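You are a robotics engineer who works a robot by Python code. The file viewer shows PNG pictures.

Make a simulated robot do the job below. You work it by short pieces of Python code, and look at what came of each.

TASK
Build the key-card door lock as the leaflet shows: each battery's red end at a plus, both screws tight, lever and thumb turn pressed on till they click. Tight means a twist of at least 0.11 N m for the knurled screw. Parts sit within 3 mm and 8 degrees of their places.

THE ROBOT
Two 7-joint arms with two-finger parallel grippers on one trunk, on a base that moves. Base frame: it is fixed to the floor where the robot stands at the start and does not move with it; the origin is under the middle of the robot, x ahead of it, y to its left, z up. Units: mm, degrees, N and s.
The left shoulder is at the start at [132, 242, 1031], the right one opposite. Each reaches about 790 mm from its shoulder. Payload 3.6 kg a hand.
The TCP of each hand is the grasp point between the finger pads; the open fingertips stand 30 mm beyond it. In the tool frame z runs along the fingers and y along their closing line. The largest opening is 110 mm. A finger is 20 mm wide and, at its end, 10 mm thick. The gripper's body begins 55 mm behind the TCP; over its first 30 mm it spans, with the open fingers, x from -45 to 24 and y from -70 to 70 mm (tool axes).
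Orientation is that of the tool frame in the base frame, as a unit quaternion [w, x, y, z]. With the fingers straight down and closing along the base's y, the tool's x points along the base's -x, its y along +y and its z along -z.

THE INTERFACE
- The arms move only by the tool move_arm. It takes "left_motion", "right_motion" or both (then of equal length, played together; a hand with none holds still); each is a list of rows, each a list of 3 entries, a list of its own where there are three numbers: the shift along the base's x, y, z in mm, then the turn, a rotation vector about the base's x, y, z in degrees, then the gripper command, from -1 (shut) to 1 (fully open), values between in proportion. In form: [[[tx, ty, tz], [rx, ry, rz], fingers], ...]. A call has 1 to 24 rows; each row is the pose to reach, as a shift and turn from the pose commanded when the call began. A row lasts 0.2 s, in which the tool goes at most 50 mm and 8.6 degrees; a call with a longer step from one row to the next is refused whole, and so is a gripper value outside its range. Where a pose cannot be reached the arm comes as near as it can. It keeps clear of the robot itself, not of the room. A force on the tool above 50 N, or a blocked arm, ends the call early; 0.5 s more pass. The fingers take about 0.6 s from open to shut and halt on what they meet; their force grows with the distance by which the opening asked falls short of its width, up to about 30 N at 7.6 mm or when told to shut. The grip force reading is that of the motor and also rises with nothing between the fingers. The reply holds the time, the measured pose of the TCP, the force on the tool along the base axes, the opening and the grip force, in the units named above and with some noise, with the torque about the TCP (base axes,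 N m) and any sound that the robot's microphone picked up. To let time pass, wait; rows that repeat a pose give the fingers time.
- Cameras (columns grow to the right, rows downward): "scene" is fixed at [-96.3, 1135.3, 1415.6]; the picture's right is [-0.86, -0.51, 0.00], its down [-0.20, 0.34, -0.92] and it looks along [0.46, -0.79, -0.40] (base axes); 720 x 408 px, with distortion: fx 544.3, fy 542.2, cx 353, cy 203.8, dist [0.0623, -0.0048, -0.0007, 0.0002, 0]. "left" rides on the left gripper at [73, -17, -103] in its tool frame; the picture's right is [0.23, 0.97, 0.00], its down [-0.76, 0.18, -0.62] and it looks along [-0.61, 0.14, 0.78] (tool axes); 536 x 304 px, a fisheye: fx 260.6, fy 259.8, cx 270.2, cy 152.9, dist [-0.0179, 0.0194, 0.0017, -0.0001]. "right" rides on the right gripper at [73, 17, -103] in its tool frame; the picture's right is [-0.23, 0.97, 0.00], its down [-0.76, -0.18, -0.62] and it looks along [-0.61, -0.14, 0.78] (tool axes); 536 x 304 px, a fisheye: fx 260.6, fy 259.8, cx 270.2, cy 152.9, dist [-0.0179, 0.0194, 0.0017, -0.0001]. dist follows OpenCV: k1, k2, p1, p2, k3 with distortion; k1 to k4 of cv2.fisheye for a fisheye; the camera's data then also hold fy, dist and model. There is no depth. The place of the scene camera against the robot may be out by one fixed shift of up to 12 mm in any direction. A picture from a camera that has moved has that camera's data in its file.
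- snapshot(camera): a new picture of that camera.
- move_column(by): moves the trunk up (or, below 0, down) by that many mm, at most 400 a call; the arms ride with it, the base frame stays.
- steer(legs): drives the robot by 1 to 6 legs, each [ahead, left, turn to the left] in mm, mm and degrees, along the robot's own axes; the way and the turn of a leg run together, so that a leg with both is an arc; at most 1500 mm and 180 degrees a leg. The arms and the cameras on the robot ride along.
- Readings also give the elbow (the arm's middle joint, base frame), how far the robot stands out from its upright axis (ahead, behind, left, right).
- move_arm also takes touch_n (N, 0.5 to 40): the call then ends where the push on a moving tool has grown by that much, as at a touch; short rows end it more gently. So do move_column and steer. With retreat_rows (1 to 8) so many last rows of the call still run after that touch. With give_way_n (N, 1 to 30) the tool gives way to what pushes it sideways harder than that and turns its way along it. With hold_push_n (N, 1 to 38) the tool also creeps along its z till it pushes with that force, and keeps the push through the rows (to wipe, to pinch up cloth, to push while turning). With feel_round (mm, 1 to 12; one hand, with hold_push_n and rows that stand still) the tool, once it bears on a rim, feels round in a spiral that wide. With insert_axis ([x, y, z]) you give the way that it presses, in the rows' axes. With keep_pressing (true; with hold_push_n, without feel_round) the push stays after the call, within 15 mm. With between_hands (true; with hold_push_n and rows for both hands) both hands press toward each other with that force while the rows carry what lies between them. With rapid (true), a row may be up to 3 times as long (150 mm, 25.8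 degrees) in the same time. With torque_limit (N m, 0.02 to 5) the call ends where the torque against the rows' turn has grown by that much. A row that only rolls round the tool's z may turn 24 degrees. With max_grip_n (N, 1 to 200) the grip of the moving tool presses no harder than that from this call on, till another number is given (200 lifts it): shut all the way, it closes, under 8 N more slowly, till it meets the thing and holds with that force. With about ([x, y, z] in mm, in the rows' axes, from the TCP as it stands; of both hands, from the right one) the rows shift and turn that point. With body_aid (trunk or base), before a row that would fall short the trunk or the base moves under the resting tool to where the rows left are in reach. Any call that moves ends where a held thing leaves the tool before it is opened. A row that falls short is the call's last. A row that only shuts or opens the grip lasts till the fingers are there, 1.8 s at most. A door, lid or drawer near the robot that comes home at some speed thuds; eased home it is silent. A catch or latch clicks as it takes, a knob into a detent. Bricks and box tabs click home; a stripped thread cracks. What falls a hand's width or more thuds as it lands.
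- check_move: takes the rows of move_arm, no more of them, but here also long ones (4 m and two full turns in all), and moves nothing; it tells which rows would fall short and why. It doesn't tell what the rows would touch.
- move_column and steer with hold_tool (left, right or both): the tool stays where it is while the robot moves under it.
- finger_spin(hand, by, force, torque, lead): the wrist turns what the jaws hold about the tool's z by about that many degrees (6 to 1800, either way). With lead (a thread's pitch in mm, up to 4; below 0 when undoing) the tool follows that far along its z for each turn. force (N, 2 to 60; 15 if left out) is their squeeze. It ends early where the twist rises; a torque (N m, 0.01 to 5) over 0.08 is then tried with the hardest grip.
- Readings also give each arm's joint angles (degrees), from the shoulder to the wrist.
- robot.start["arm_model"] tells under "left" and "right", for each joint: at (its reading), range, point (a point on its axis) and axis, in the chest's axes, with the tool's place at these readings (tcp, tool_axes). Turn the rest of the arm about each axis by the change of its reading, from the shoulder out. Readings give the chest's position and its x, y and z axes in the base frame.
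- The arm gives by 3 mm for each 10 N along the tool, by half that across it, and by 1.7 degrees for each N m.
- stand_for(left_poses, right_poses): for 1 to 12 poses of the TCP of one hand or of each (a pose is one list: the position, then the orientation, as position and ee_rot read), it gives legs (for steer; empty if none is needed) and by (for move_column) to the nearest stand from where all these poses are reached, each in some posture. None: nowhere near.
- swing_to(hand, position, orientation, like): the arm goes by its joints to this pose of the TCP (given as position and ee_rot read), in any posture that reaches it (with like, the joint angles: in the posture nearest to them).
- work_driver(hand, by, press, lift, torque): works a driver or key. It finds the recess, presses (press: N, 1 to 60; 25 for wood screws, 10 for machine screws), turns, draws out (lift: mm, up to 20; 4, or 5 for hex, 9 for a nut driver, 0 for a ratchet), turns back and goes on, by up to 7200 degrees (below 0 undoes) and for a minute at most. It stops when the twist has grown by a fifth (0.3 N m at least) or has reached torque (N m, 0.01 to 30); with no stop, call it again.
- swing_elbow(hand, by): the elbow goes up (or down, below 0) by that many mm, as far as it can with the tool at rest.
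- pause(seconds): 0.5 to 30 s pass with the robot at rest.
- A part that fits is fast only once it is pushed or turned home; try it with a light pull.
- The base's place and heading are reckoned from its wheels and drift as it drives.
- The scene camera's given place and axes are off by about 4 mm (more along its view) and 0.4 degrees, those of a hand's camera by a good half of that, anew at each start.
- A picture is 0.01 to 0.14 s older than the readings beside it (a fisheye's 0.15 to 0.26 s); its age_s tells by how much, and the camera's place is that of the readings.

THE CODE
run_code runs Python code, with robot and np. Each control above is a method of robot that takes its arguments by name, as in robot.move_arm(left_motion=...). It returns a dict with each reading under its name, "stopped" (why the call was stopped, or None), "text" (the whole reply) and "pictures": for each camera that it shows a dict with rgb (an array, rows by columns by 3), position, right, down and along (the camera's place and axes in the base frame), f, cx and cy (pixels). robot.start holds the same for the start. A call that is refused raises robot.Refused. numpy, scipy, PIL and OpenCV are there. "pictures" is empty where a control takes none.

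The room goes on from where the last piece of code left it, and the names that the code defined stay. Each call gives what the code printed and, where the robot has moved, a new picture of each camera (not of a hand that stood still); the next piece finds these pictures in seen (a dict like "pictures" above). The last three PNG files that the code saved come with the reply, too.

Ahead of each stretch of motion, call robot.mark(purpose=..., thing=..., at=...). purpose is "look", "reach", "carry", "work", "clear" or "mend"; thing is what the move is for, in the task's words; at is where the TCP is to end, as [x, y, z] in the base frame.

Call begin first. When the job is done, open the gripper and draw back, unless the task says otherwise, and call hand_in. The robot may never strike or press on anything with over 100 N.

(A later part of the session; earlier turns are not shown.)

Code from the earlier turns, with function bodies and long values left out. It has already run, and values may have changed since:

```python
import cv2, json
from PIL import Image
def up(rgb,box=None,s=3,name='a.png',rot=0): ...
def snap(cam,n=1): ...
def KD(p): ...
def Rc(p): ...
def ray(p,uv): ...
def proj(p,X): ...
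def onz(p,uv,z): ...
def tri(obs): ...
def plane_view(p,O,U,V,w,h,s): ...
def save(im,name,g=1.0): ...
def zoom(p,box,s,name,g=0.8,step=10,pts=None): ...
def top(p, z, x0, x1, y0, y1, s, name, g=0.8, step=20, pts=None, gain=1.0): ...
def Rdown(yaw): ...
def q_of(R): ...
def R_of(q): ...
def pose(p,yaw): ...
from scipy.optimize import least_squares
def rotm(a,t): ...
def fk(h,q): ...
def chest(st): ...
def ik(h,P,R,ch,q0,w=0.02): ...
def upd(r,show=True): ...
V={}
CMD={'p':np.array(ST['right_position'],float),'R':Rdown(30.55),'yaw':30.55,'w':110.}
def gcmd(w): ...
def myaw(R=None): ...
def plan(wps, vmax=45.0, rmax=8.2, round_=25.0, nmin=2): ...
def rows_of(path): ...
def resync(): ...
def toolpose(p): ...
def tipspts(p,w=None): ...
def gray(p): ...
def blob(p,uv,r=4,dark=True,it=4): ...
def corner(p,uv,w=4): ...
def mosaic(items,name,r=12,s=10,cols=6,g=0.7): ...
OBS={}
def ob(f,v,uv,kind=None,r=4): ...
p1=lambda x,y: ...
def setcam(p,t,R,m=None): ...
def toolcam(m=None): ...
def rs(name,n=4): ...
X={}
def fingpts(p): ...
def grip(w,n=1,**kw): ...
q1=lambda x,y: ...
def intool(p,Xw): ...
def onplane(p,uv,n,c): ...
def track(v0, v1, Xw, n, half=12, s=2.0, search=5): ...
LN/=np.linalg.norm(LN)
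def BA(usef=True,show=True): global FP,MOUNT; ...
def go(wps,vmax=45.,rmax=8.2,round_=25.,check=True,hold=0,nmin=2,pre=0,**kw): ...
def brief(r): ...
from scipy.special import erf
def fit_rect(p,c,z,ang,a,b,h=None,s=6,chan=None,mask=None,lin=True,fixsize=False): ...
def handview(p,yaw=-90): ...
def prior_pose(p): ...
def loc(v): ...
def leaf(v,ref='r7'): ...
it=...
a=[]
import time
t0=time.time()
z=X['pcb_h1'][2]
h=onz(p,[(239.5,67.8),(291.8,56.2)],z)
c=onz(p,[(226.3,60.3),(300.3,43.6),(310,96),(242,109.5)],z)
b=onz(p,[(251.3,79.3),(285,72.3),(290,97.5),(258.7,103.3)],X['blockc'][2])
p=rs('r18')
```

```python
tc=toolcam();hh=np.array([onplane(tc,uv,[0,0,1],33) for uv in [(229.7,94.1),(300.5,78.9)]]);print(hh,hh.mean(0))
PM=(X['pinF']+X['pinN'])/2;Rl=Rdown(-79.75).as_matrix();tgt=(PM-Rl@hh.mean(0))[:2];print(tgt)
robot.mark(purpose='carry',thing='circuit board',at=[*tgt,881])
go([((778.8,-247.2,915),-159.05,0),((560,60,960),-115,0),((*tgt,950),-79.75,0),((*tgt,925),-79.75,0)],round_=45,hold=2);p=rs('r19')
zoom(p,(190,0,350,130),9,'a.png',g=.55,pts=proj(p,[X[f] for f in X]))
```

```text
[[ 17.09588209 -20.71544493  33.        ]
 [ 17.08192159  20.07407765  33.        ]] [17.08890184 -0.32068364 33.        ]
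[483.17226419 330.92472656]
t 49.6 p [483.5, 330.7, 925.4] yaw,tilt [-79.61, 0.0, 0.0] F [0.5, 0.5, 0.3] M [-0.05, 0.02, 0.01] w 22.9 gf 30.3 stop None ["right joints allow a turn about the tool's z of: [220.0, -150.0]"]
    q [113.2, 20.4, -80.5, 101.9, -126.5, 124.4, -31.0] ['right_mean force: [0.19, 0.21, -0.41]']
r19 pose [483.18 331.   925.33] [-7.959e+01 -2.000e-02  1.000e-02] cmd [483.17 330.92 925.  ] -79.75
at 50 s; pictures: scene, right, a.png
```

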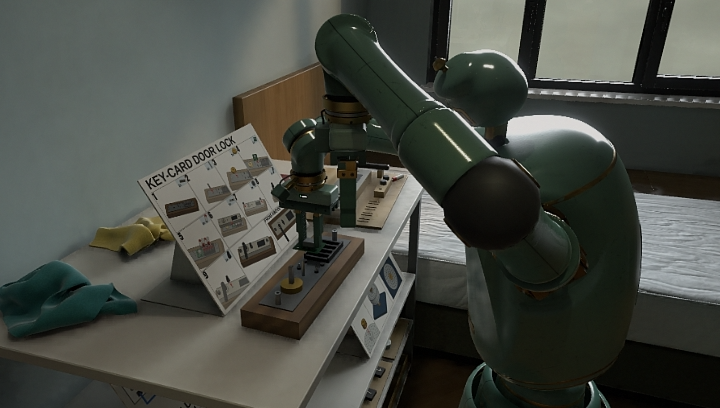

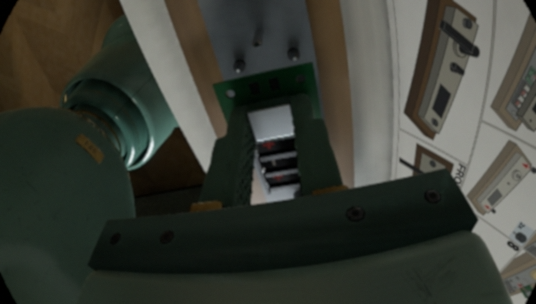

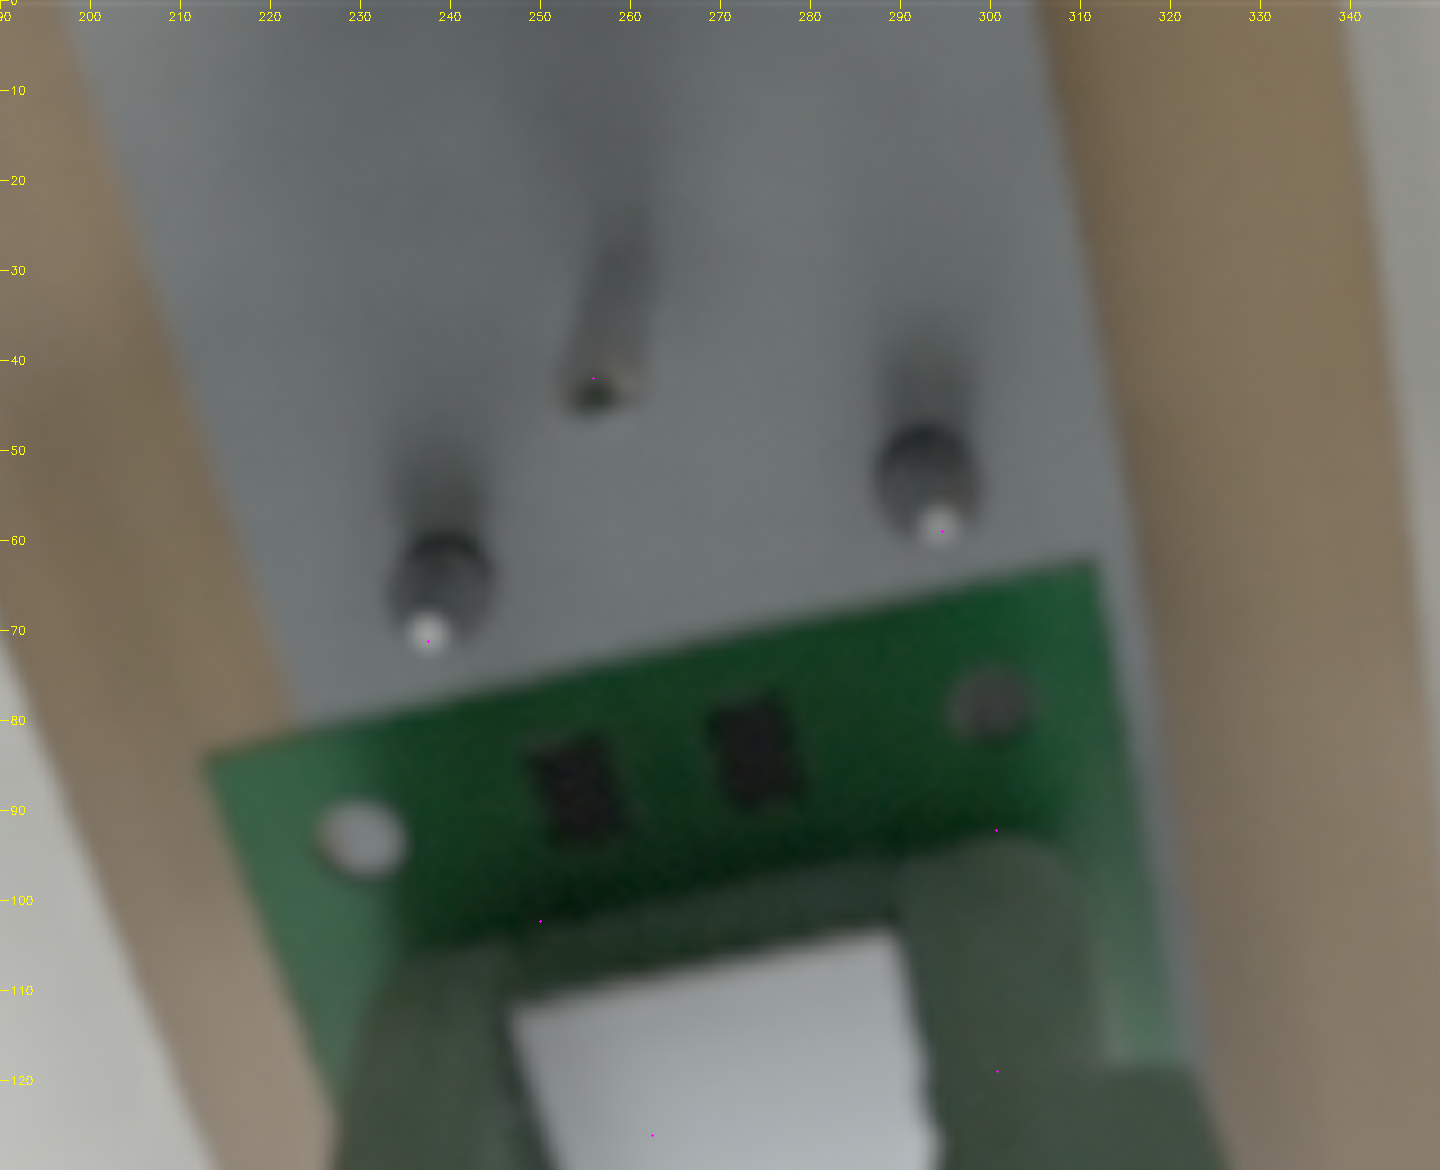

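```python
ob('pinN','r19',(237.5,70.3));ob('pinF','r19',(294.4,58.3));ob('shaft','r19',(256.1,43.4));leaf('r19')
BA(show=['pinF','pinN','shaft','bossF','bossN','r19','postR'])
tc=toolcam();hh=np.array([onplane(tc,uv,[0,0,1],31.6) for uv in [(229.9,93.8),(300.4,78.8)]]);print(hh,hh.mean(0))
p=V['r19'];PM=(X['pinF']+X['pinN'])/2;print(intool(p,[X['pinN'],X['pinF']]))
d=(PM-(p['t']+p['R']@hh.mean(0)))[:2];print(d)
assert np.linalg.norm(d)<1.6
tgt=CMD['p'][:2]+d
go([((*tgt,892),-79.85,0)],vmax=20)
r=go([((*tgt,876),-79.85,0)],vmax=2,touch_n=4)
p=rs('r20');zoom(p,(190,20,350,150),9,'a.png',g=.55,pts=proj(p,[X[f] for f in X]))
```

```text
mount [ 0.58 -0.48  2.12  0.11  0.06  0.11] +- [0.51 0.32 1.15 0.11 0.12 0.07] fing [ 0.86  9.36 29.69] cost 55.8 242
   postR [505.81 204.09 866.83] [0.5 0.7 1.5] n 2 maxres 0.09 r1
   bossF [504.68 321.51 846.21] [0.3 0.6 1.3] n 5 maxres 0.29 r6
   bossN [465.71 315.11 847.43] [0.3 0.6 1.3] n 4 maxres 0.38 r6
   pinF [499.46 351.89 855.95] [0.3 0.7 1.5] n 4 maxres 0.2 r11
   pinN [460.15 345.12 856.22] [0.3 0.8 1.6] n 4 maxres 0.24 r16
   shaft [476.03 369.43 878.67] [0.2 0.6 1.5] n 3 maxres 0.4 r11
   r19 [483.21 330.98 925.5 ] [ 0.03 -0.03  0.16 -0.01 -0.   -0.  ]
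[[ 17.83524576 -20.15746636  31.6       ]
 [ 17.74064189  19.99123799  31.6       ]] [17.78794383 -0.08311418 31.6       ]
[[ 18.06123188 -20.11217382  69.28310089]
 [ 17.62082139  19.76989793  69.54549729]]
[-0.1046477   0.04018352]
t 50.8 p [484.2, 329.7, 891.6] yaw,tilt [-79.61, -0.07, -0.09] F [-0.5, -0.1, -0.6] M [0.03, -0.02, -0.02] w 22.9 gf 30.0 stop None ["right joints allow a turn about the tool's z of: [220.0, -150.0]"]
    q [109.3, 20.8, -82.1, 103.1, -128.5, 121.1, -28.8] []
t 52.4 p [483.4, 331.4, 888.2] yaw,tilt [-79.61, 0.0, 0.0] F [0.4, -0.3, 1.0] M [0.03, 0.0, -0.04] w 22.9 gf 29.8 stop stopped in row 6 (right hand): the force on the tool changed by as much as was asked; the commanded pose now lies on the row's line, as far along as the tool got ["right joints allow a turn about the tool's z of: [220.0, -150.0]"]
    q [109.0, 20.8, -82.3, 103.2, -128.7, 120.5, -28.5] []
    now [483.07 330.96 888.89]
r20 pose [483.02 331.15 888.89] [-7.961e+01  1.000e-02 -3.000e-02] cmd [483.07 330.96 888.89] -79.85
at 52 s; pictures: scene, right, a.png
```

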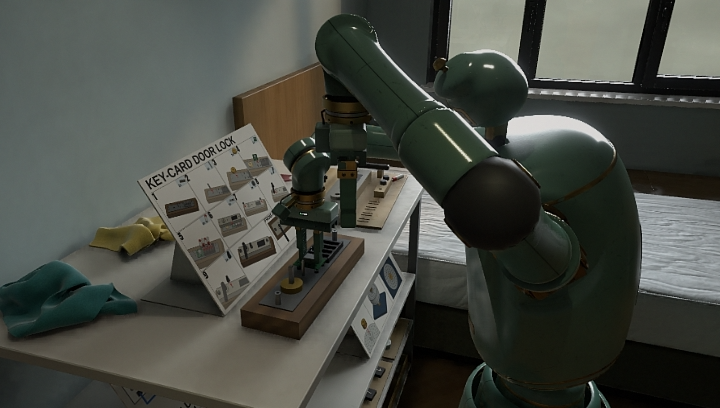

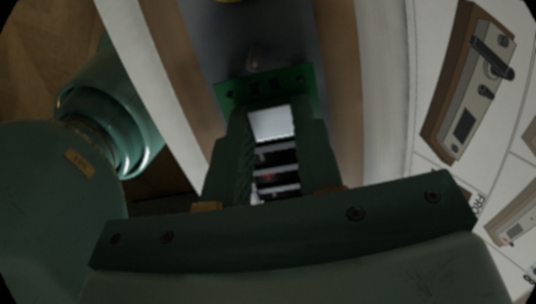

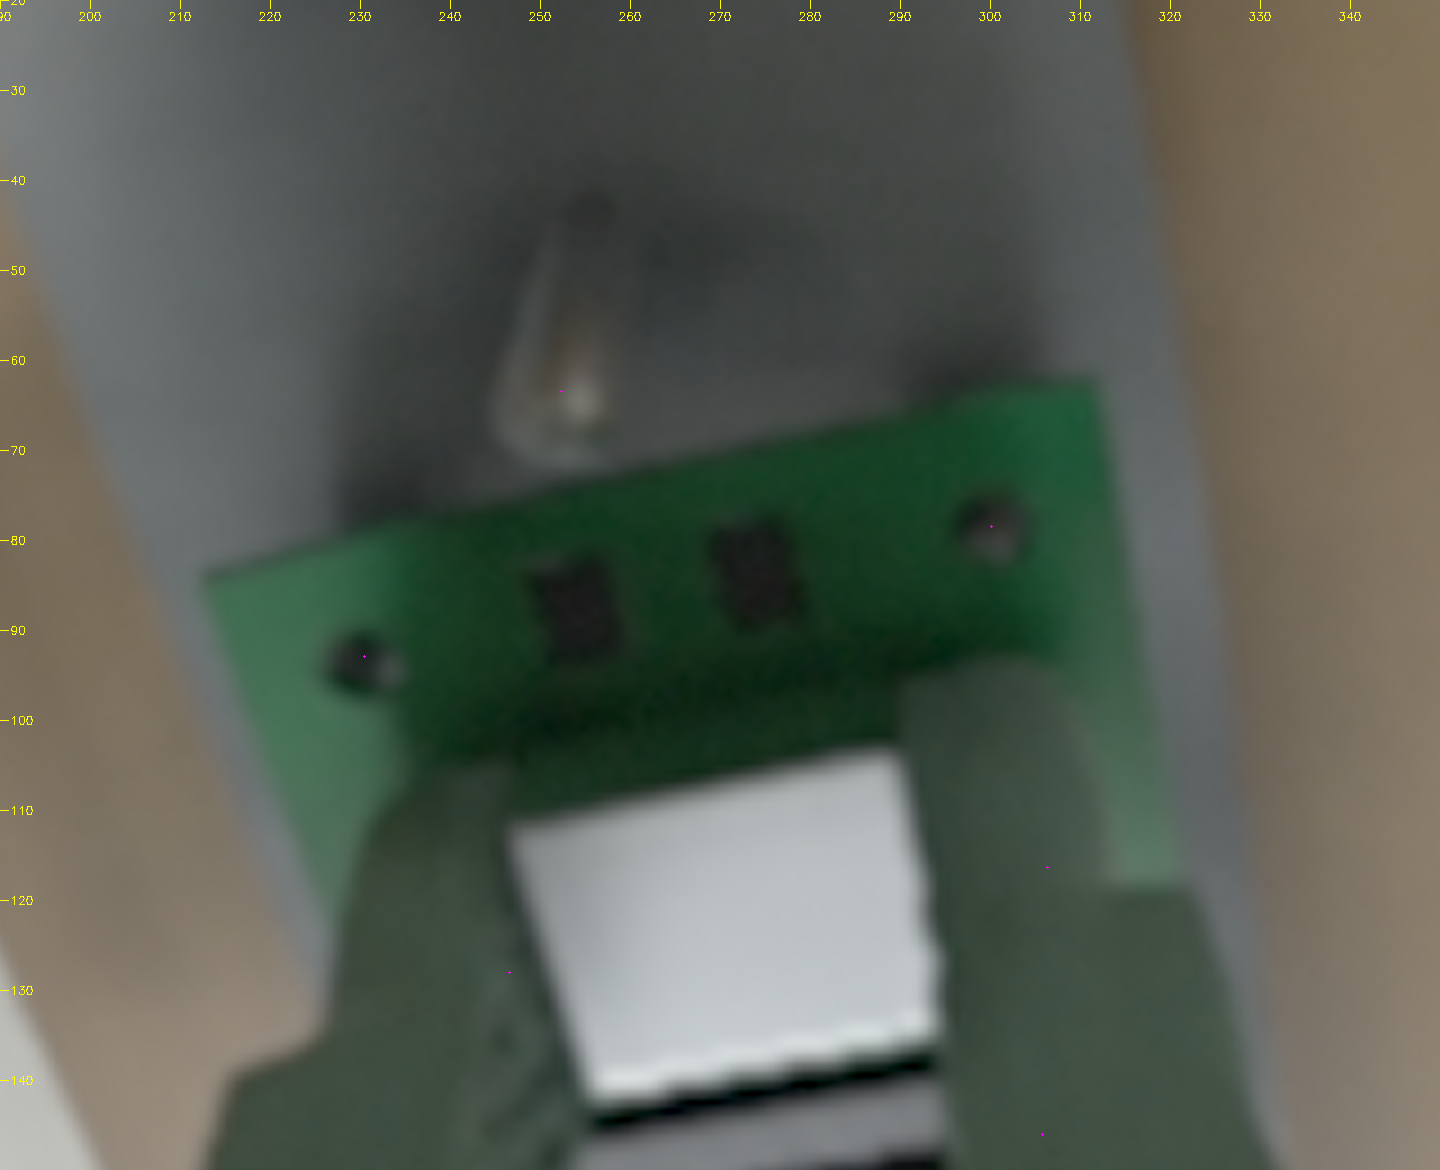

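```python
p=V['r20'];p['rgb']=snap('right',16)['rgb'];leaf('r20');p['sig']=(.7,.1);loc('r20');print(intool(p,[X['pinN'],X['pinF']]))
q=dict(p);q['rgb']=p['rgb']*3;q2=dict(V['r19']);q2['rgb']=q2['rgb']*2;q3=dict(V['r18']);q3['rgb']=q3['rgb']*2
mosaic([(q,(230,93.8),'N'),(q2,(230,93.8),'N19'),(q3,(230,93.8),'N18'),(q,(300.4,78.8),'F'),(q2,(300.4,78.8),'F19'),(q3,(300.4,78.8),'F18')],'a.png',r=8,s=24,cols=3)
LCEN=(X['postL']+X['postR'])/2;LCEN[2]=0;LY=10.25
ux=np.array([np.cos(np.radians(LY)),np.sin(np.radians(LY)),0]);uy=np.array([-ux[1],ux[0],0])
def LW(u,v,z=0): return LCEN+u*ux+v*uy+[0,0,z]
def WL(P): P=np.array(P)-LCEN;return np.stack([P@ux,P@uy,P[...,2]],-1).round(2)
def ltop(p,z,u0,u1,v0,v1,s,name=None,g=.5,step=5,gain=1):
    im=plane_view(p,LW(u1,v1,z),-uy,-ux,v1-v0,u1-u0,s)*gain
    im=np.clip(255*(np.clip(im,0,255)/255)**g,0,255).astype(np.uint8)
    for y in range(int(np.ceil(v0/step))*step,int(v1),step):
        c=int((v1-y)*s);cv2.line(im,(c,0),(c,8),(255,255,0),1);cv2.putText(im,str(y),(c-14,20),0,0.38,(255,255,0),1)
    for x in range(int(np.ceil(u0/step))*step,int(u1),step):
        r=int((u1-x)*s);cv2.line(im,(0,r),(8,r),(255,255,0),1);cv2.putText(im,str(x),(10,r+4),0,0.38,(255,255,0),1)
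    if name: Image.fromarray(im).save(name)
    return im
for f in ['postL','postR','pinF','pinN','bossF','bossN','shaft','sptop','p1','p2','m1','pl_fr','bd_fr']: print(f,WL(X[f]))
print(WL(p['t']))
Image.fromarray(np.vstack([np.hstack([ltop(V[v],852,-38,38,-125,-15,7) for v in vv]) for vv in [('r6','r1'),('r11','r20')]])).save('b.png')
zoom(snap('scene',10),(290,225,345,285),16,'c.png',g=.55,step=5)
```

```text
loc r20 [482.84 332.27 888.32] [-79.58, -0.02, -0.02] minus cmd [-0.23  1.31 -0.57] n 2 rms px 0.11
[[ 16.74700683 -19.97569364  32.10103675]
 [ 16.29682301  19.90632509  32.35476294]]
postL [1.5000e-01 1.3769e+02 8.6726e+02]
postR [-1.5000e-01 -1.3769e+02  8.6683e+02]
pinF [ 19.89   8.87 855.95]
pinN [-19.99   9.2  856.22]
bossF [ 19.62 -21.95 846.21]
bossN [-19.86 -21.32 847.43]
shaft [-4.0000e-02  3.0300e+01  8.7867e+02]
sptop [7.2000e-01 8.3420e+01 8.9545e+02]
p1 [ 15.72 -46.08 845.53]
p2 [-15.84 -65.93 845.62]
m1 [-16.15 -45.68 845.92]
pl_fr [  35.71 -150.46  840.49]
bd_fr [  59.32 -174.14  839.65]
[ 5.0000e-02 -7.4700e+00  8.8832e+02]
at 52 s; pictures: a.png, b.png, c.png
```

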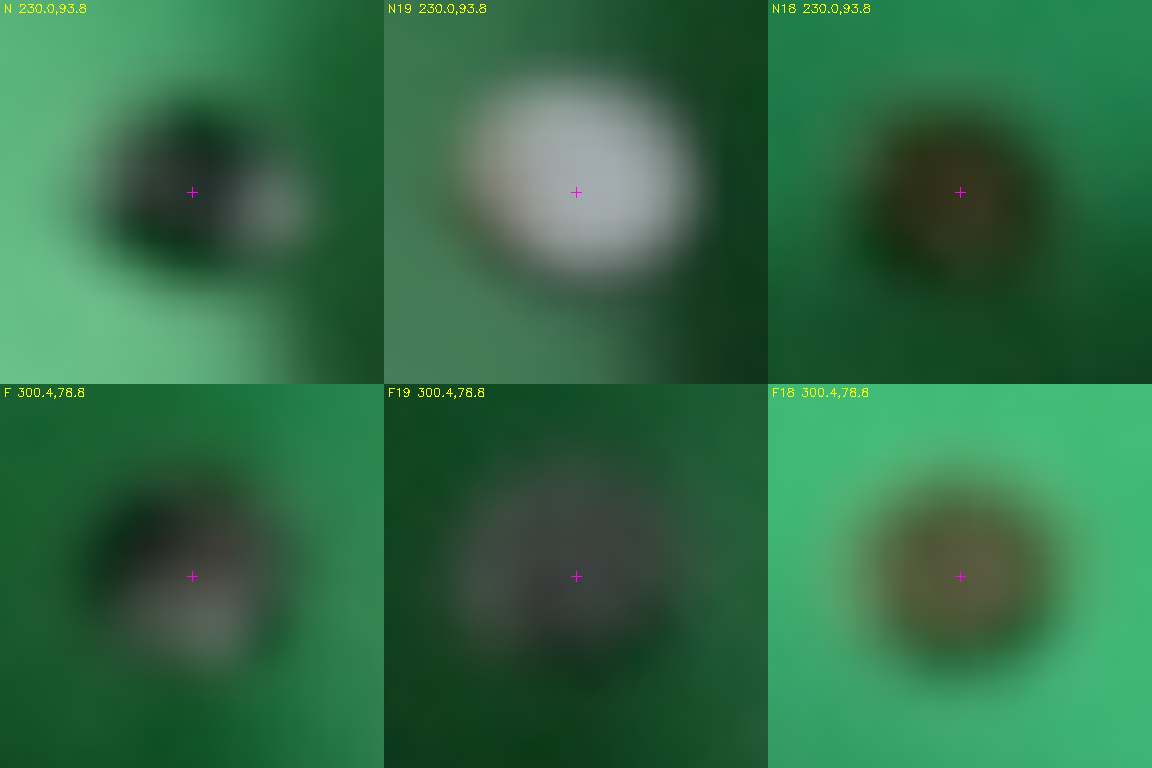

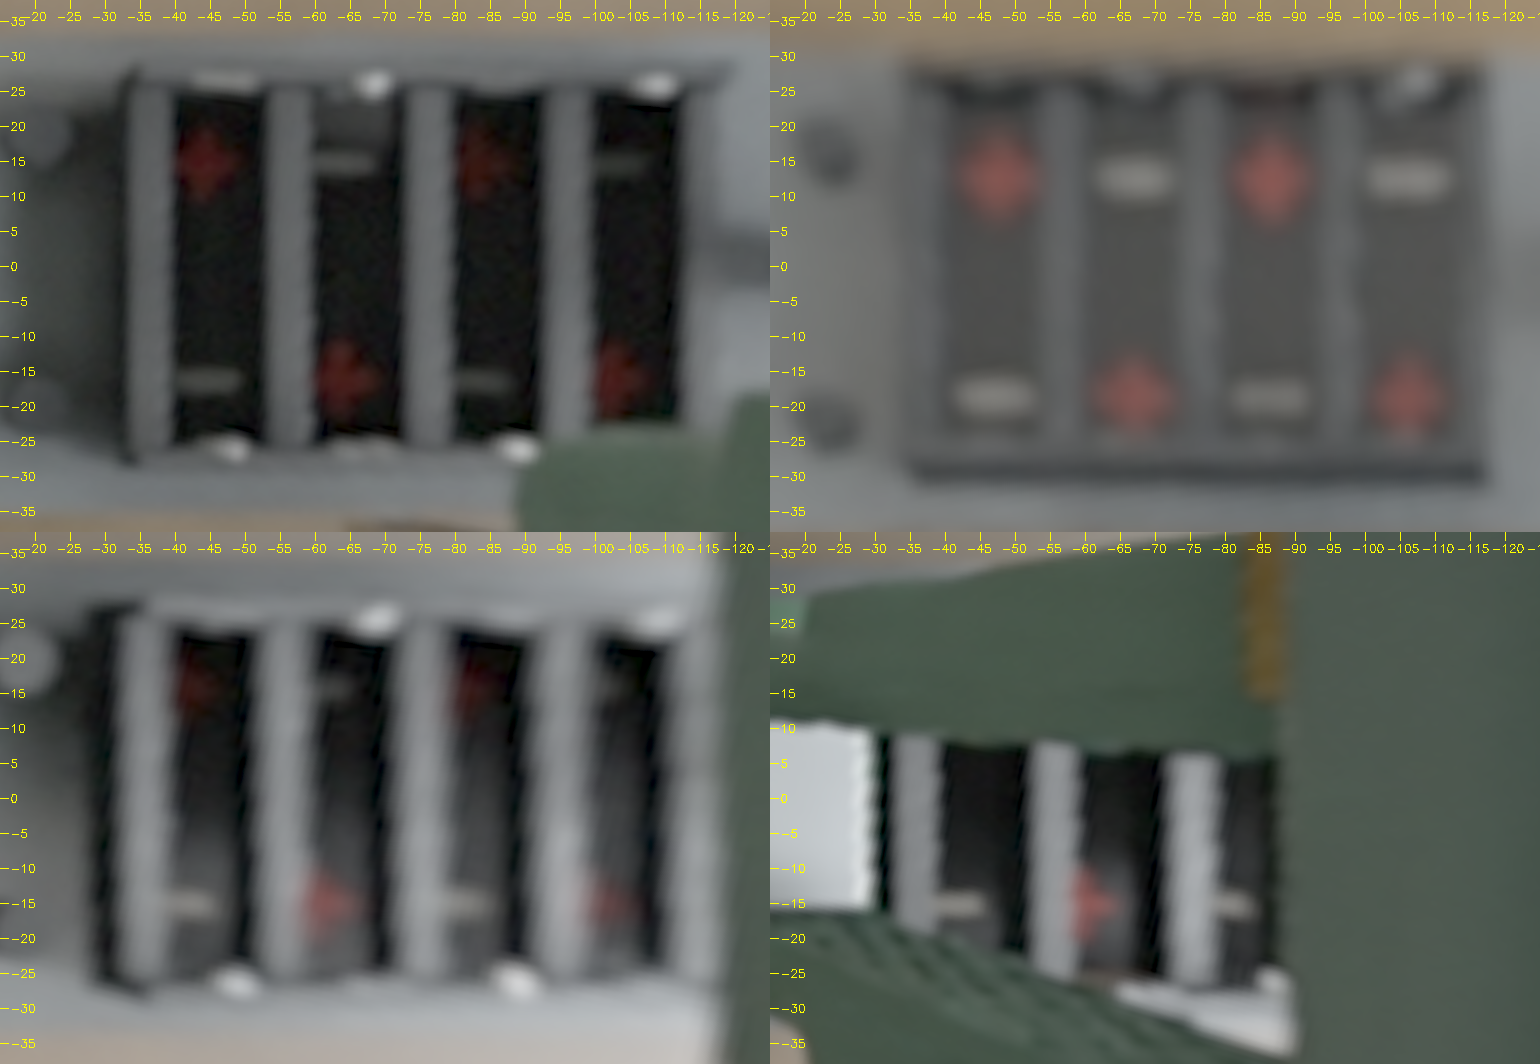

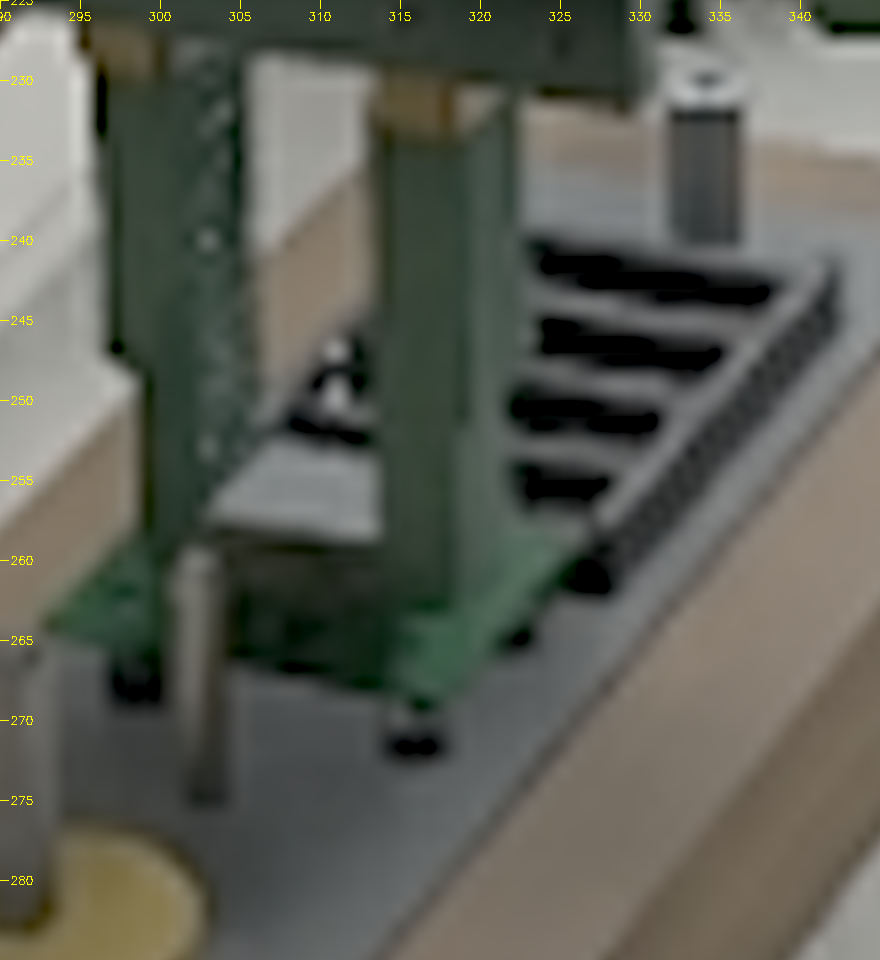

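```python
for f,uv in dict(lf_i=(468,22),lf_j=(457,67),lf_k=(441,101),lf_l=(433,128),lf_m=(490,208),lf_n=(525,172),lf_o=(462,42),lf_p=(512,240)).items():
    Xw=onplane(V['r19'],uv,LN,LN@X['lf_d']);ob(f,'r19',uv)
    for v in ['r20','r11','r6']:
        u=proj(V[v],Xw)
        if not(15<u[0]<522 and 12<u[1]<290): continue
        u2,c=track('r19',v,Xw,LN);print(f,v,None if u2 is None else (u2-u).round(2),round(float(c),2))
        if c>.9: ob(f,v,u2)
BA(show=['pinF','pinN','r19','r20']);print(intool(V['r20'],[X['pinN'],X['pinF']]),V['r20']['t']-V['r19']['t'])
```

```text
lf_i r20 [ 0.23 -0.2 ] 0.96
lf_i r11 [ 0.13 -0.04] 0.96
lf_j r20 [0.07 0.27] 0.99
lf_j r11 [0.05 0.01] 0.99
lf_k r20 [-0.1   0.51] 0.99
lf_k r11 [0.07 0.23] 0.98
lf_k r6 [0.99 0.35] 0.99
lf_l r20 [-0.01  0.55] 0.99
lf_l r11 [0.17 0.06] 0.97
lf_l r6 [0.89 0.17] 0.99
lf_m r20 [0.11 0.76] 0.99
lf_m r11 None 0.0
lf_m r6 [0.77 0.86] 0.99
lf_n r11 [ 0.2  -0.15] 0.43
lf_o r20 [0.03 0.11] 0.99
lf_o r11 [ 0.06 -0.01] 0.99
lf_p r11 [ 1.1 -0.3] 0.63
mount [ 0.83 -0.5   2.19  0.1  -0.03  0.1 ] +- [0.49 0.32 1.15 0.11 0.11 0.07] fing [ 0.87  9.38 29.69] cost 59.3 268
   pinF [499.49 351.74 856.03] [0.3 0.7 1.5] n 4 maxres 0.2 r11
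   pinN [460.15 344.96 856.3 ] [0.3 0.8 1.6] n 4 maxres 0.24 r16
   r19 [483.19 330.94 925.74] [ 0.01 -0.06  0.41 -0.02 -0.03  0.  ]
   r20 [483.33 332.07 888.09] [ 0.45  0.35 -0.79  0.02  0.03  0.03]
[[ 16.8781903  -20.4537079   31.80504591]
 [ 16.42636279  19.46105869  32.05406899]] [  0.14034694   1.1230867  -37.64921309]
at 52 s; pictures: none, as the robot has not moved
```

```python
tgt=CMD['p'][:2]+[-.15,-.9]
r=go([((*tgt,888.7),-80.1,0),((*tgt,876),-80.1,0)],vmax=1.5,round_=.3,touch_n=5)
p=rs('r21');zoom(p,(190,20,350,150),9,'a.png',g=.55)
```

```text
t 54.9 p [484.8, 330.1, 880.4] yaw,tilt [-80.18, -0.01, 0.16] F [-0.1, -1.3, 0.9] M [0.01, 0.02, 0.01] w 22.9 gf 29.4 stop stopped in row 10 (right hand): the force on the tool changed by as much as was asked; the commanded pose now lies on the row's line, as far along as the tool got ["right joints allow a turn about the tool's z of: [220.0, -150.0]"]
    q [108.0, 21.1, -82.7, 103.8, -129.2, 119.8, -27.4] []
    now [482.92 330.06 880.14]
r21 pose [483.16 330.16 880.14] [-8.016e+01  3.000e-02  9.000e-02] cmd [482.92 330.06 880.14] -80.1
at 55 s; pictures: scene, right, a.png
```

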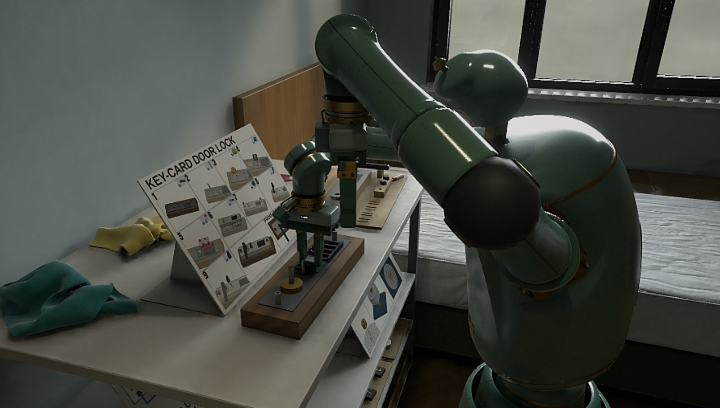

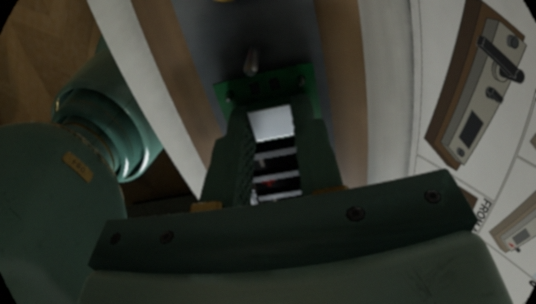

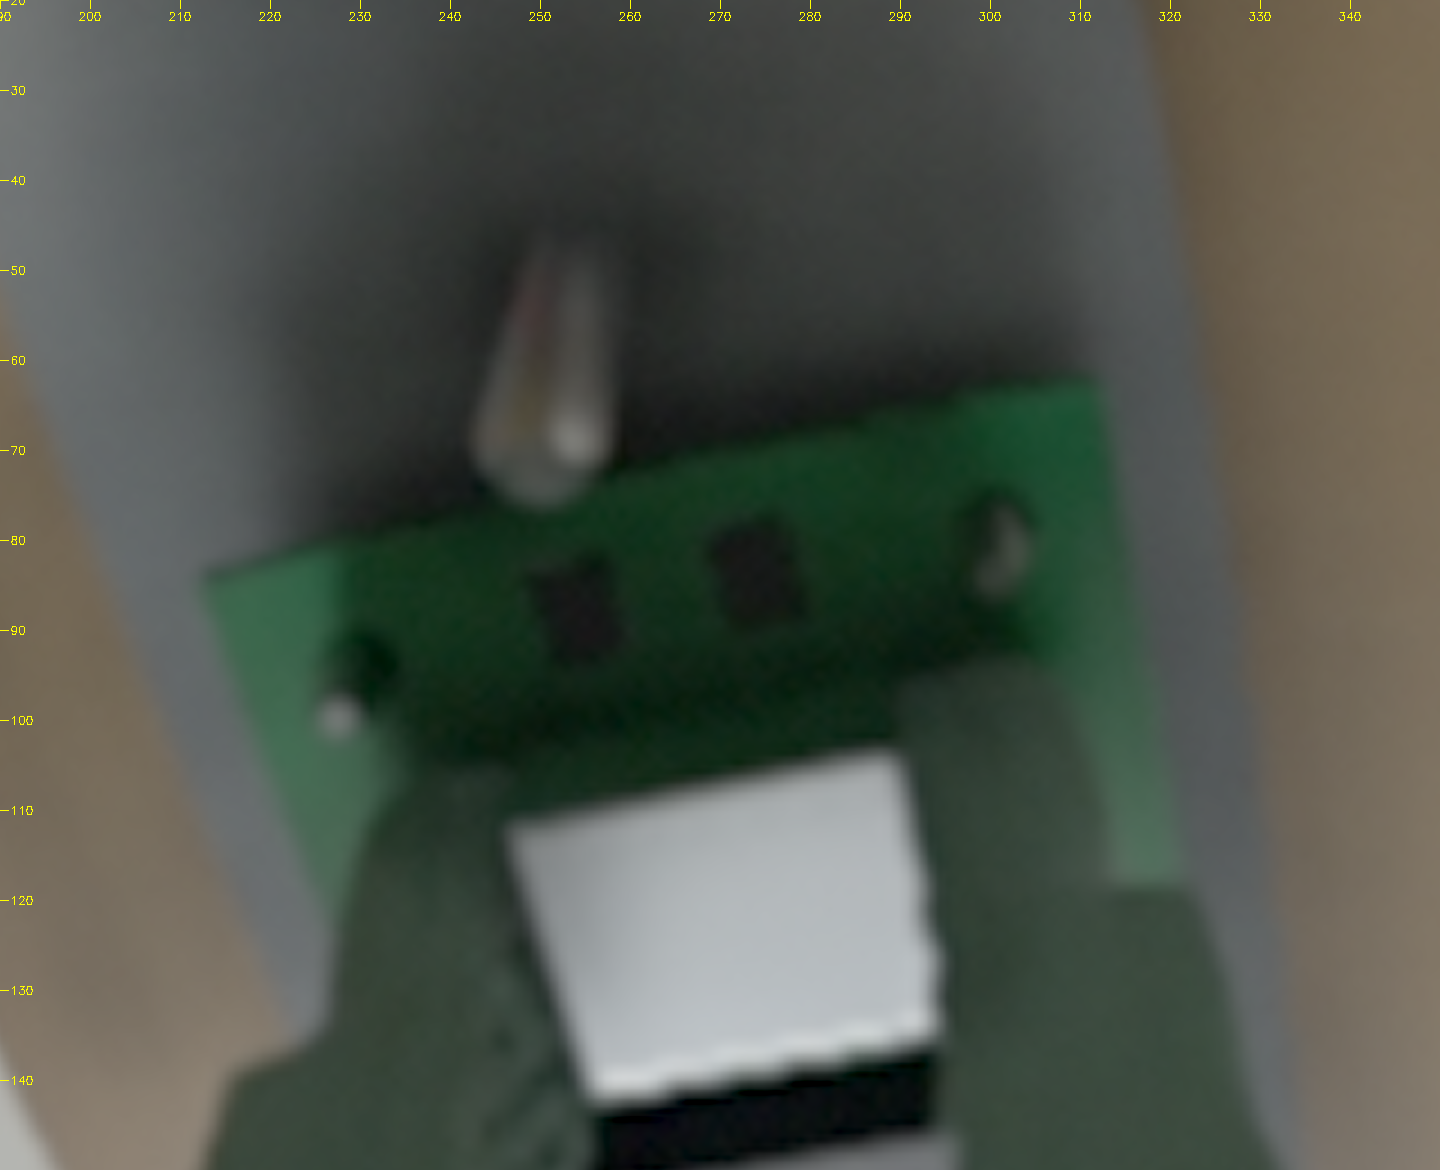

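```python
leaf('r21');V['r21']['sig']=(.7,.1);loc('r21')
def cylpts(c,ang,L=49.5,r=7.2,pitch=0):
    a=np.array([np.cos(np.radians(ang))*np.cos(np.radians(pitch)),np.sin(np.radians(ang))*np.cos(np.radians(pitch)),np.sin(np.radians(pitch))]);b=np.cross([0,0,1],a);b/=np.linalg.norm(b);n=np.cross(a,b)
    t=np.linspace(0,2*np.pi,32,endpoint=False);ring=r*(np.cos(t)[:,None]*b+np.sin(t)[:,None]*n)
    return np.vstack([np.array(c)+s*L/2*a+ring for s in (1,-1)])
from scipy.spatial import ConvexHull
def fit_bat(p,c,ang,z=814.3,s=2.5,h=36):
    g=np.arange(-h,h,1/s);Xg,Yg=np.meshgrid(c[0]-g,c[1]-g,indexing='ij');uv=proj(p,np.dstack([Xg,Yg,np.full_like(Xg,z)])).astype(np.float32)
    im=cv2.remap(p['rgb'].astype(np.float32),uv[...,0],uv[...,1],cv2.INTER_CUBIC);sm=im.sum(2)+1
    t=np.radians(ang);u=(Xg-c[0])*np.cos(t)+(Yg-c[1])*np.sin(t);v=-(Xg-c[0])*np.sin(t)+(Yg-c[1])*np.cos(t)
    m=(abs(u)<34)&(abs(v)<16)&(sm>60);bgm=m&(abs(v)>12)
    rb=(im[...,0]-im[...,2])/sm;rg=(im[...,0]-im[...,1])/sm;b0=np.median(rb[bgm]);g0=np.median(rg[bgm])
    F=np.clip(np.clip((b0-rb)/(b0-.02),0,1)+np.clip((rg-g0)/(.28-g0),0,1),0,1)
    G=np.c_[Xg[m],Yg[m],np.ones(m.sum())]
    def sil(x):
        Q=cylpts([x[0],x[1],z],x[2],x[3],x[4]);Q=p['position']+(Q-p['position'])*((z-p['position'][2])/(Q[:,2]-p['position'][2]))[:,None];return Q
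    def fun(x):
        d=(G@ConvexHull(sil(x)[:,:2]).equations.T).max(1);return .5*(1-erf(d/1.4))-F[m]
    x=least_squares(fun,[c[0],c[1],ang,49.5,7.2],loss='soft_l1',f_scale=.3).x
    o=cv2.resize(np.clip(255*(np.clip(im,0,255)/255)**.7,0,255).astype(np.uint8),None,fx=2,fy=2)
    for q in sil(x): cv2.circle(o,(int((c[1]+h-q[1])*s*2+1),int((c[0]+h-q[0])*s*2+1)),0,(0,0,255),-1)
    return x.round(2),o
ims=[]
for nm,c,a,vs in [('B3',(749,-39),150,['r12','r13','r2']),('B2',(745,20),127,['r13','r2','r17']),('B1',(720,60),190,['r13','r17']),('B4',(593,-301),83,['r3'])]:
    for v in vs:
        x,o=fit_bat(V[v],c,a);x,o=fit_bat(V[v],x[:2],x[2]);print(nm,v,x);ims.append(o)
Image.fromarray(np.vstack([np.hstack(ims[i:i+3]) for i in (0,3,6)])).save('a.png')
# leaflet right edge
for v,uvs in [('r2',[(384.5,67.5),(440,115),(482,180),(510,225)]),('r6',[(405,166)])]:
    for uv in uvs: print(onplane(V[v],uv,LN,LN@X['lsR']).round(1))
```

```text
loc r21 [483.56 331.03 879.75] [-80.1, 0.02, 0.04] minus cmd [ 0.65  0.96 -0.39] n 7 rms px 0.08
B3 r12 [748.47 -39.   149.67  49.11   7.64]
B3 r13 [748.13 -38.65 149.63  48.77   7.43]
B3 r2 [749.5  -40.74 149.01  44.67   8.22]
B2 r13 [742.45  25.24 126.3   48.1    7.82]
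B2 r2 [742.31  23.5  125.08  46.59   8.06]
B2 r17 [741.3   25.92 126.44  47.52   8.24]
numpy/_core/fromnumeric.py:3860: RuntimeWarning: Mean of empty slice.
  return _methods._mean(a, axis=axis, dtype=dtype,
numpy/_core/_methods.py:144: RuntimeWarning: invalid value encountered in divide
  ret = ret.dtype.type(ret / rcount)
B1 r13 [1036.78  144.9   193.09   49.5     7.2 ]
B1 r17 [ 106.95   62.6   360.76 1180.49    8.04]
B4 r3 [ 595.1  -304.1    78.82   46.39    7.81]
[647.5 104.7 803.8]
[692.3 127.9 888.4]
[736.7 132.7 965.7]
[ 765.7  140.3 1017.8]
[646.8 107.7 803.7]
at 55 s; pictures: a.png
```

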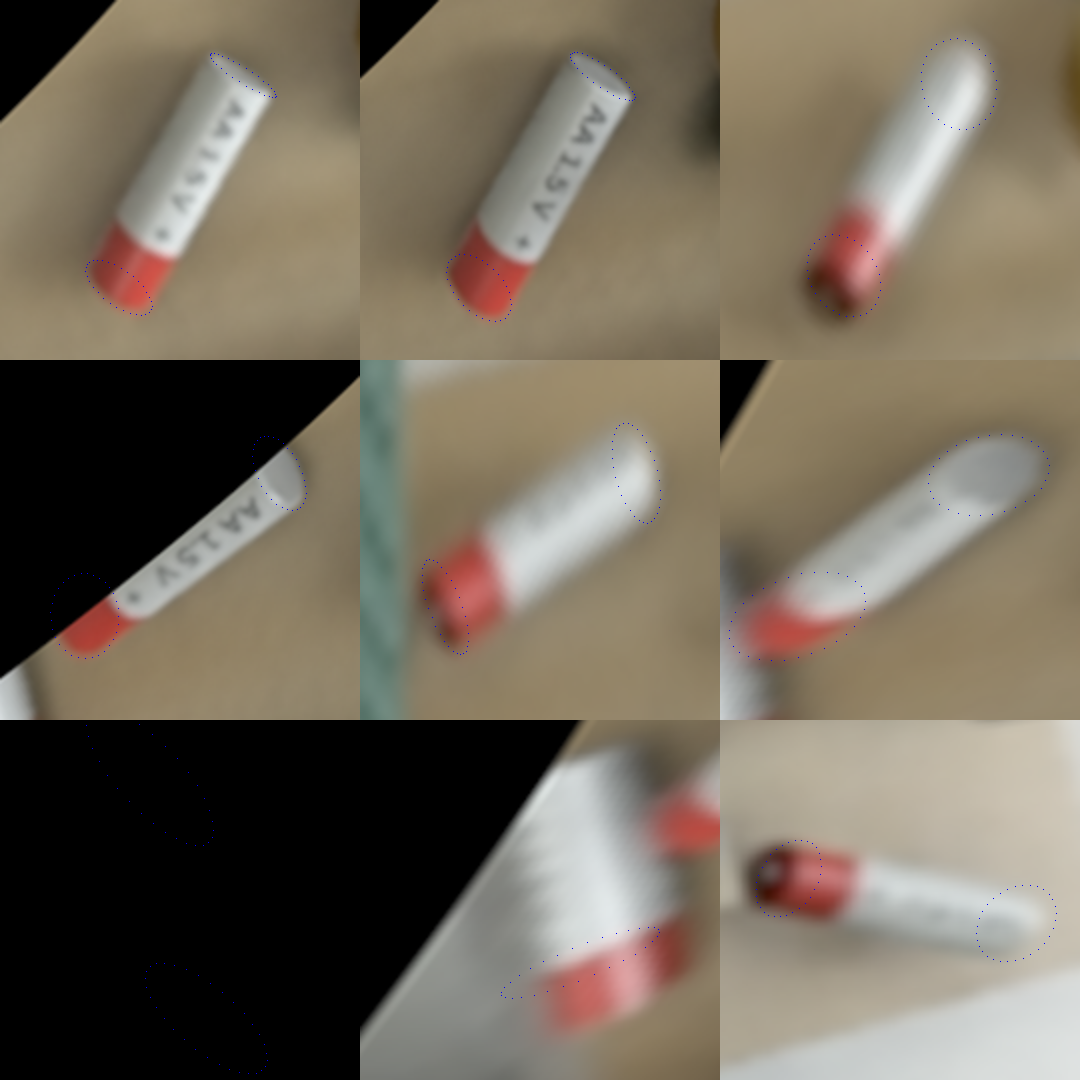

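```python
robot.mark(purpose='clear',thing='circuit board',at=[483,330,935])
grip(38)
robot.mark(purpose='reach',thing='first battery',at=[747.8,-38.5,842])
go([((*CMD['p'][:2],945),-80.1,50),((560,70,955),-105,66),((747.8,-38.5,915),-120.35,66),((747.8,-38.5,875),-120.35,66)],round_=40,hold=2);p=rs('r22')
it=[ob(f,'r22',proj(p,X[f]),'d',6) for f in ['cT','cL']];mosaic(it,'b.png');
x,o=fit_bat(p,(748.3,-38.8),149.6);print(x);Image.fromarray(o).save('a.png')
```

```text
t 55.5 p [484.4, 330.0, 880.4] yaw,tilt [-80.18, -0.01, 0.16] F [-0.2, 0.5, 1.5] M [0.02, -0.02, -0.01] w 37.9 gf 0.4 stop None ["right joints allow a turn about the tool's z of: [220.0, -150.0]"]
    q [108.0, 21.1, -82.7, 103.8, -129.2, 119.8, -27.4] ['right_mean force: [0.59, 0.09, 1.56]']
t 59.1 p [748.7, -38.7, 876.2] yaw,tilt [-120.16, 0.04, 0.16] F [0.2, 0.6, 0.4] M [-0.02, -0.02, 0.02] w 65.1 gf 0.0 stop None ["right joints allow a turn about the tool's z of: [250.0, -120.0]"]
    q [109.3, 72.4, -85.1, 84.3, -129.9, 118.0, -57.1] ['right_mean force: [0.5, 0.37, -0.58]']
r22 pose [748.   -38.38 875.36] [-1.2021e+02 -2.0000e-02  1.2000e-01] cmd [747.8 -38.5 875. ] -120.35
[748.37 -39.04 149.12  49.61   7.87]
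at 59 s; pictures: scene, right, b.png, a.png
```

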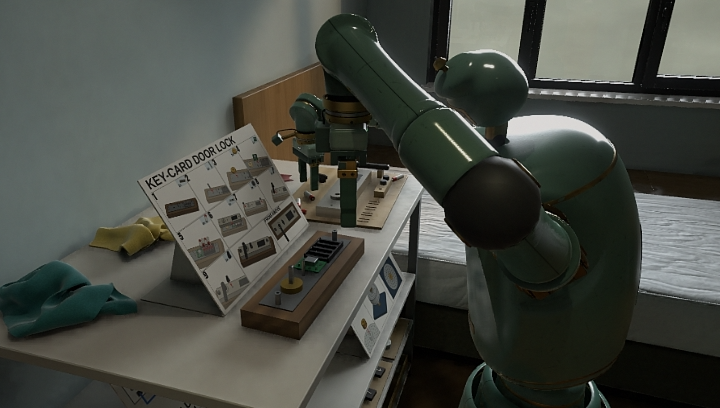

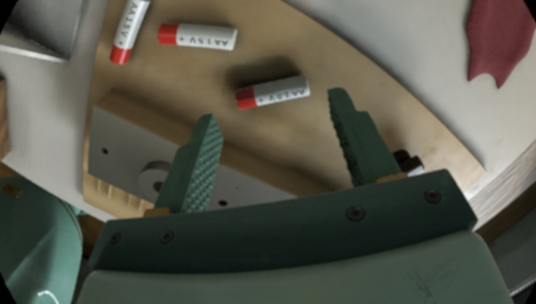

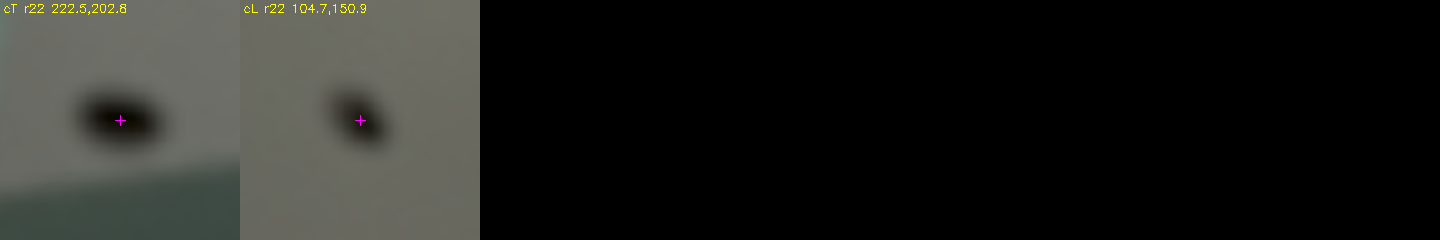

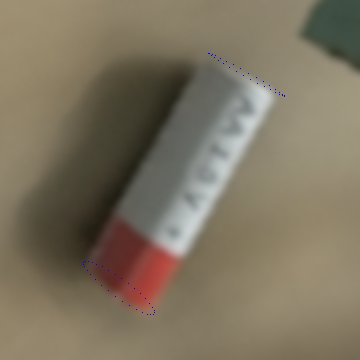

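```python
loc('r22');p=V['r22'];ims=[]
for c,a in [((748.3,-38.8),149.6),((742.3,25.3),126.3),((720,66),190)]:
    x,o=fit_bat(p,c,a);print(x);ims.append(o)
Image.fromarray(np.hstack(ims)).save('b.png')
go([((747.6,-38.7,842),-120.45,60)],vmax=20)
grip(0,max_grip_n=15)
p=rs('r23');zoom(p,(190,60,360,170),8,'a.png',g=.6)
top(V['r22'],814.3,630,800,-10,160,6,'c.png',step=10)
```

```text
loc r22 [747.87 -38.34 875.68] [-120.21, -0.04, 0.13] minus cmd [0.07 0.16 0.68] n 2 rms px 0.1
[748.11 -39.11 149.14  49.71   7.88]
[741.77  24.26 126.38  49.3    7.6 ]
[713.82  65.6  193.77  47.19   7.7 ]
t 60.5 p [748.3, -39.0, 841.0] yaw,tilt [-120.16, 0.0, 0.0] F [-0.3, -0.2, -0.5] M [0.01, 0.01, -0.04] w 58.9 gf 0.0 stop None ["right joints allow a turn about the tool's z of: [230.0, -120.0]"]
    q [104.1, 72.8, -84.6, 84.8, -127.5, 111.5, -53.6] []
t 61.3 p [748.9, -38.5, 842.3] yaw,tilt [-120.1, -0.26, -0.02] F [-0.1, -0.2, 0.6] M [0.0, 0.0, -0.01] w 49.7 gf 13.6 stop None ["right joints allow a turn about the tool's z of: [230.0, -120.0]"]
    q [104.2, 72.8, -84.6, 84.8, -127.6, 111.8, -53.8] ['right_mean force: [-0.14, -0.09, 0.17]']
r23 pose [747.87 -38.66 842.26] [-1.2014e+02 -2.3000e-01 -1.0000e-02] cmd [747.6 -38.7 842. ] -120.45
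at 61 s; pictures: scene, right, b.png, a.png, c.png
```

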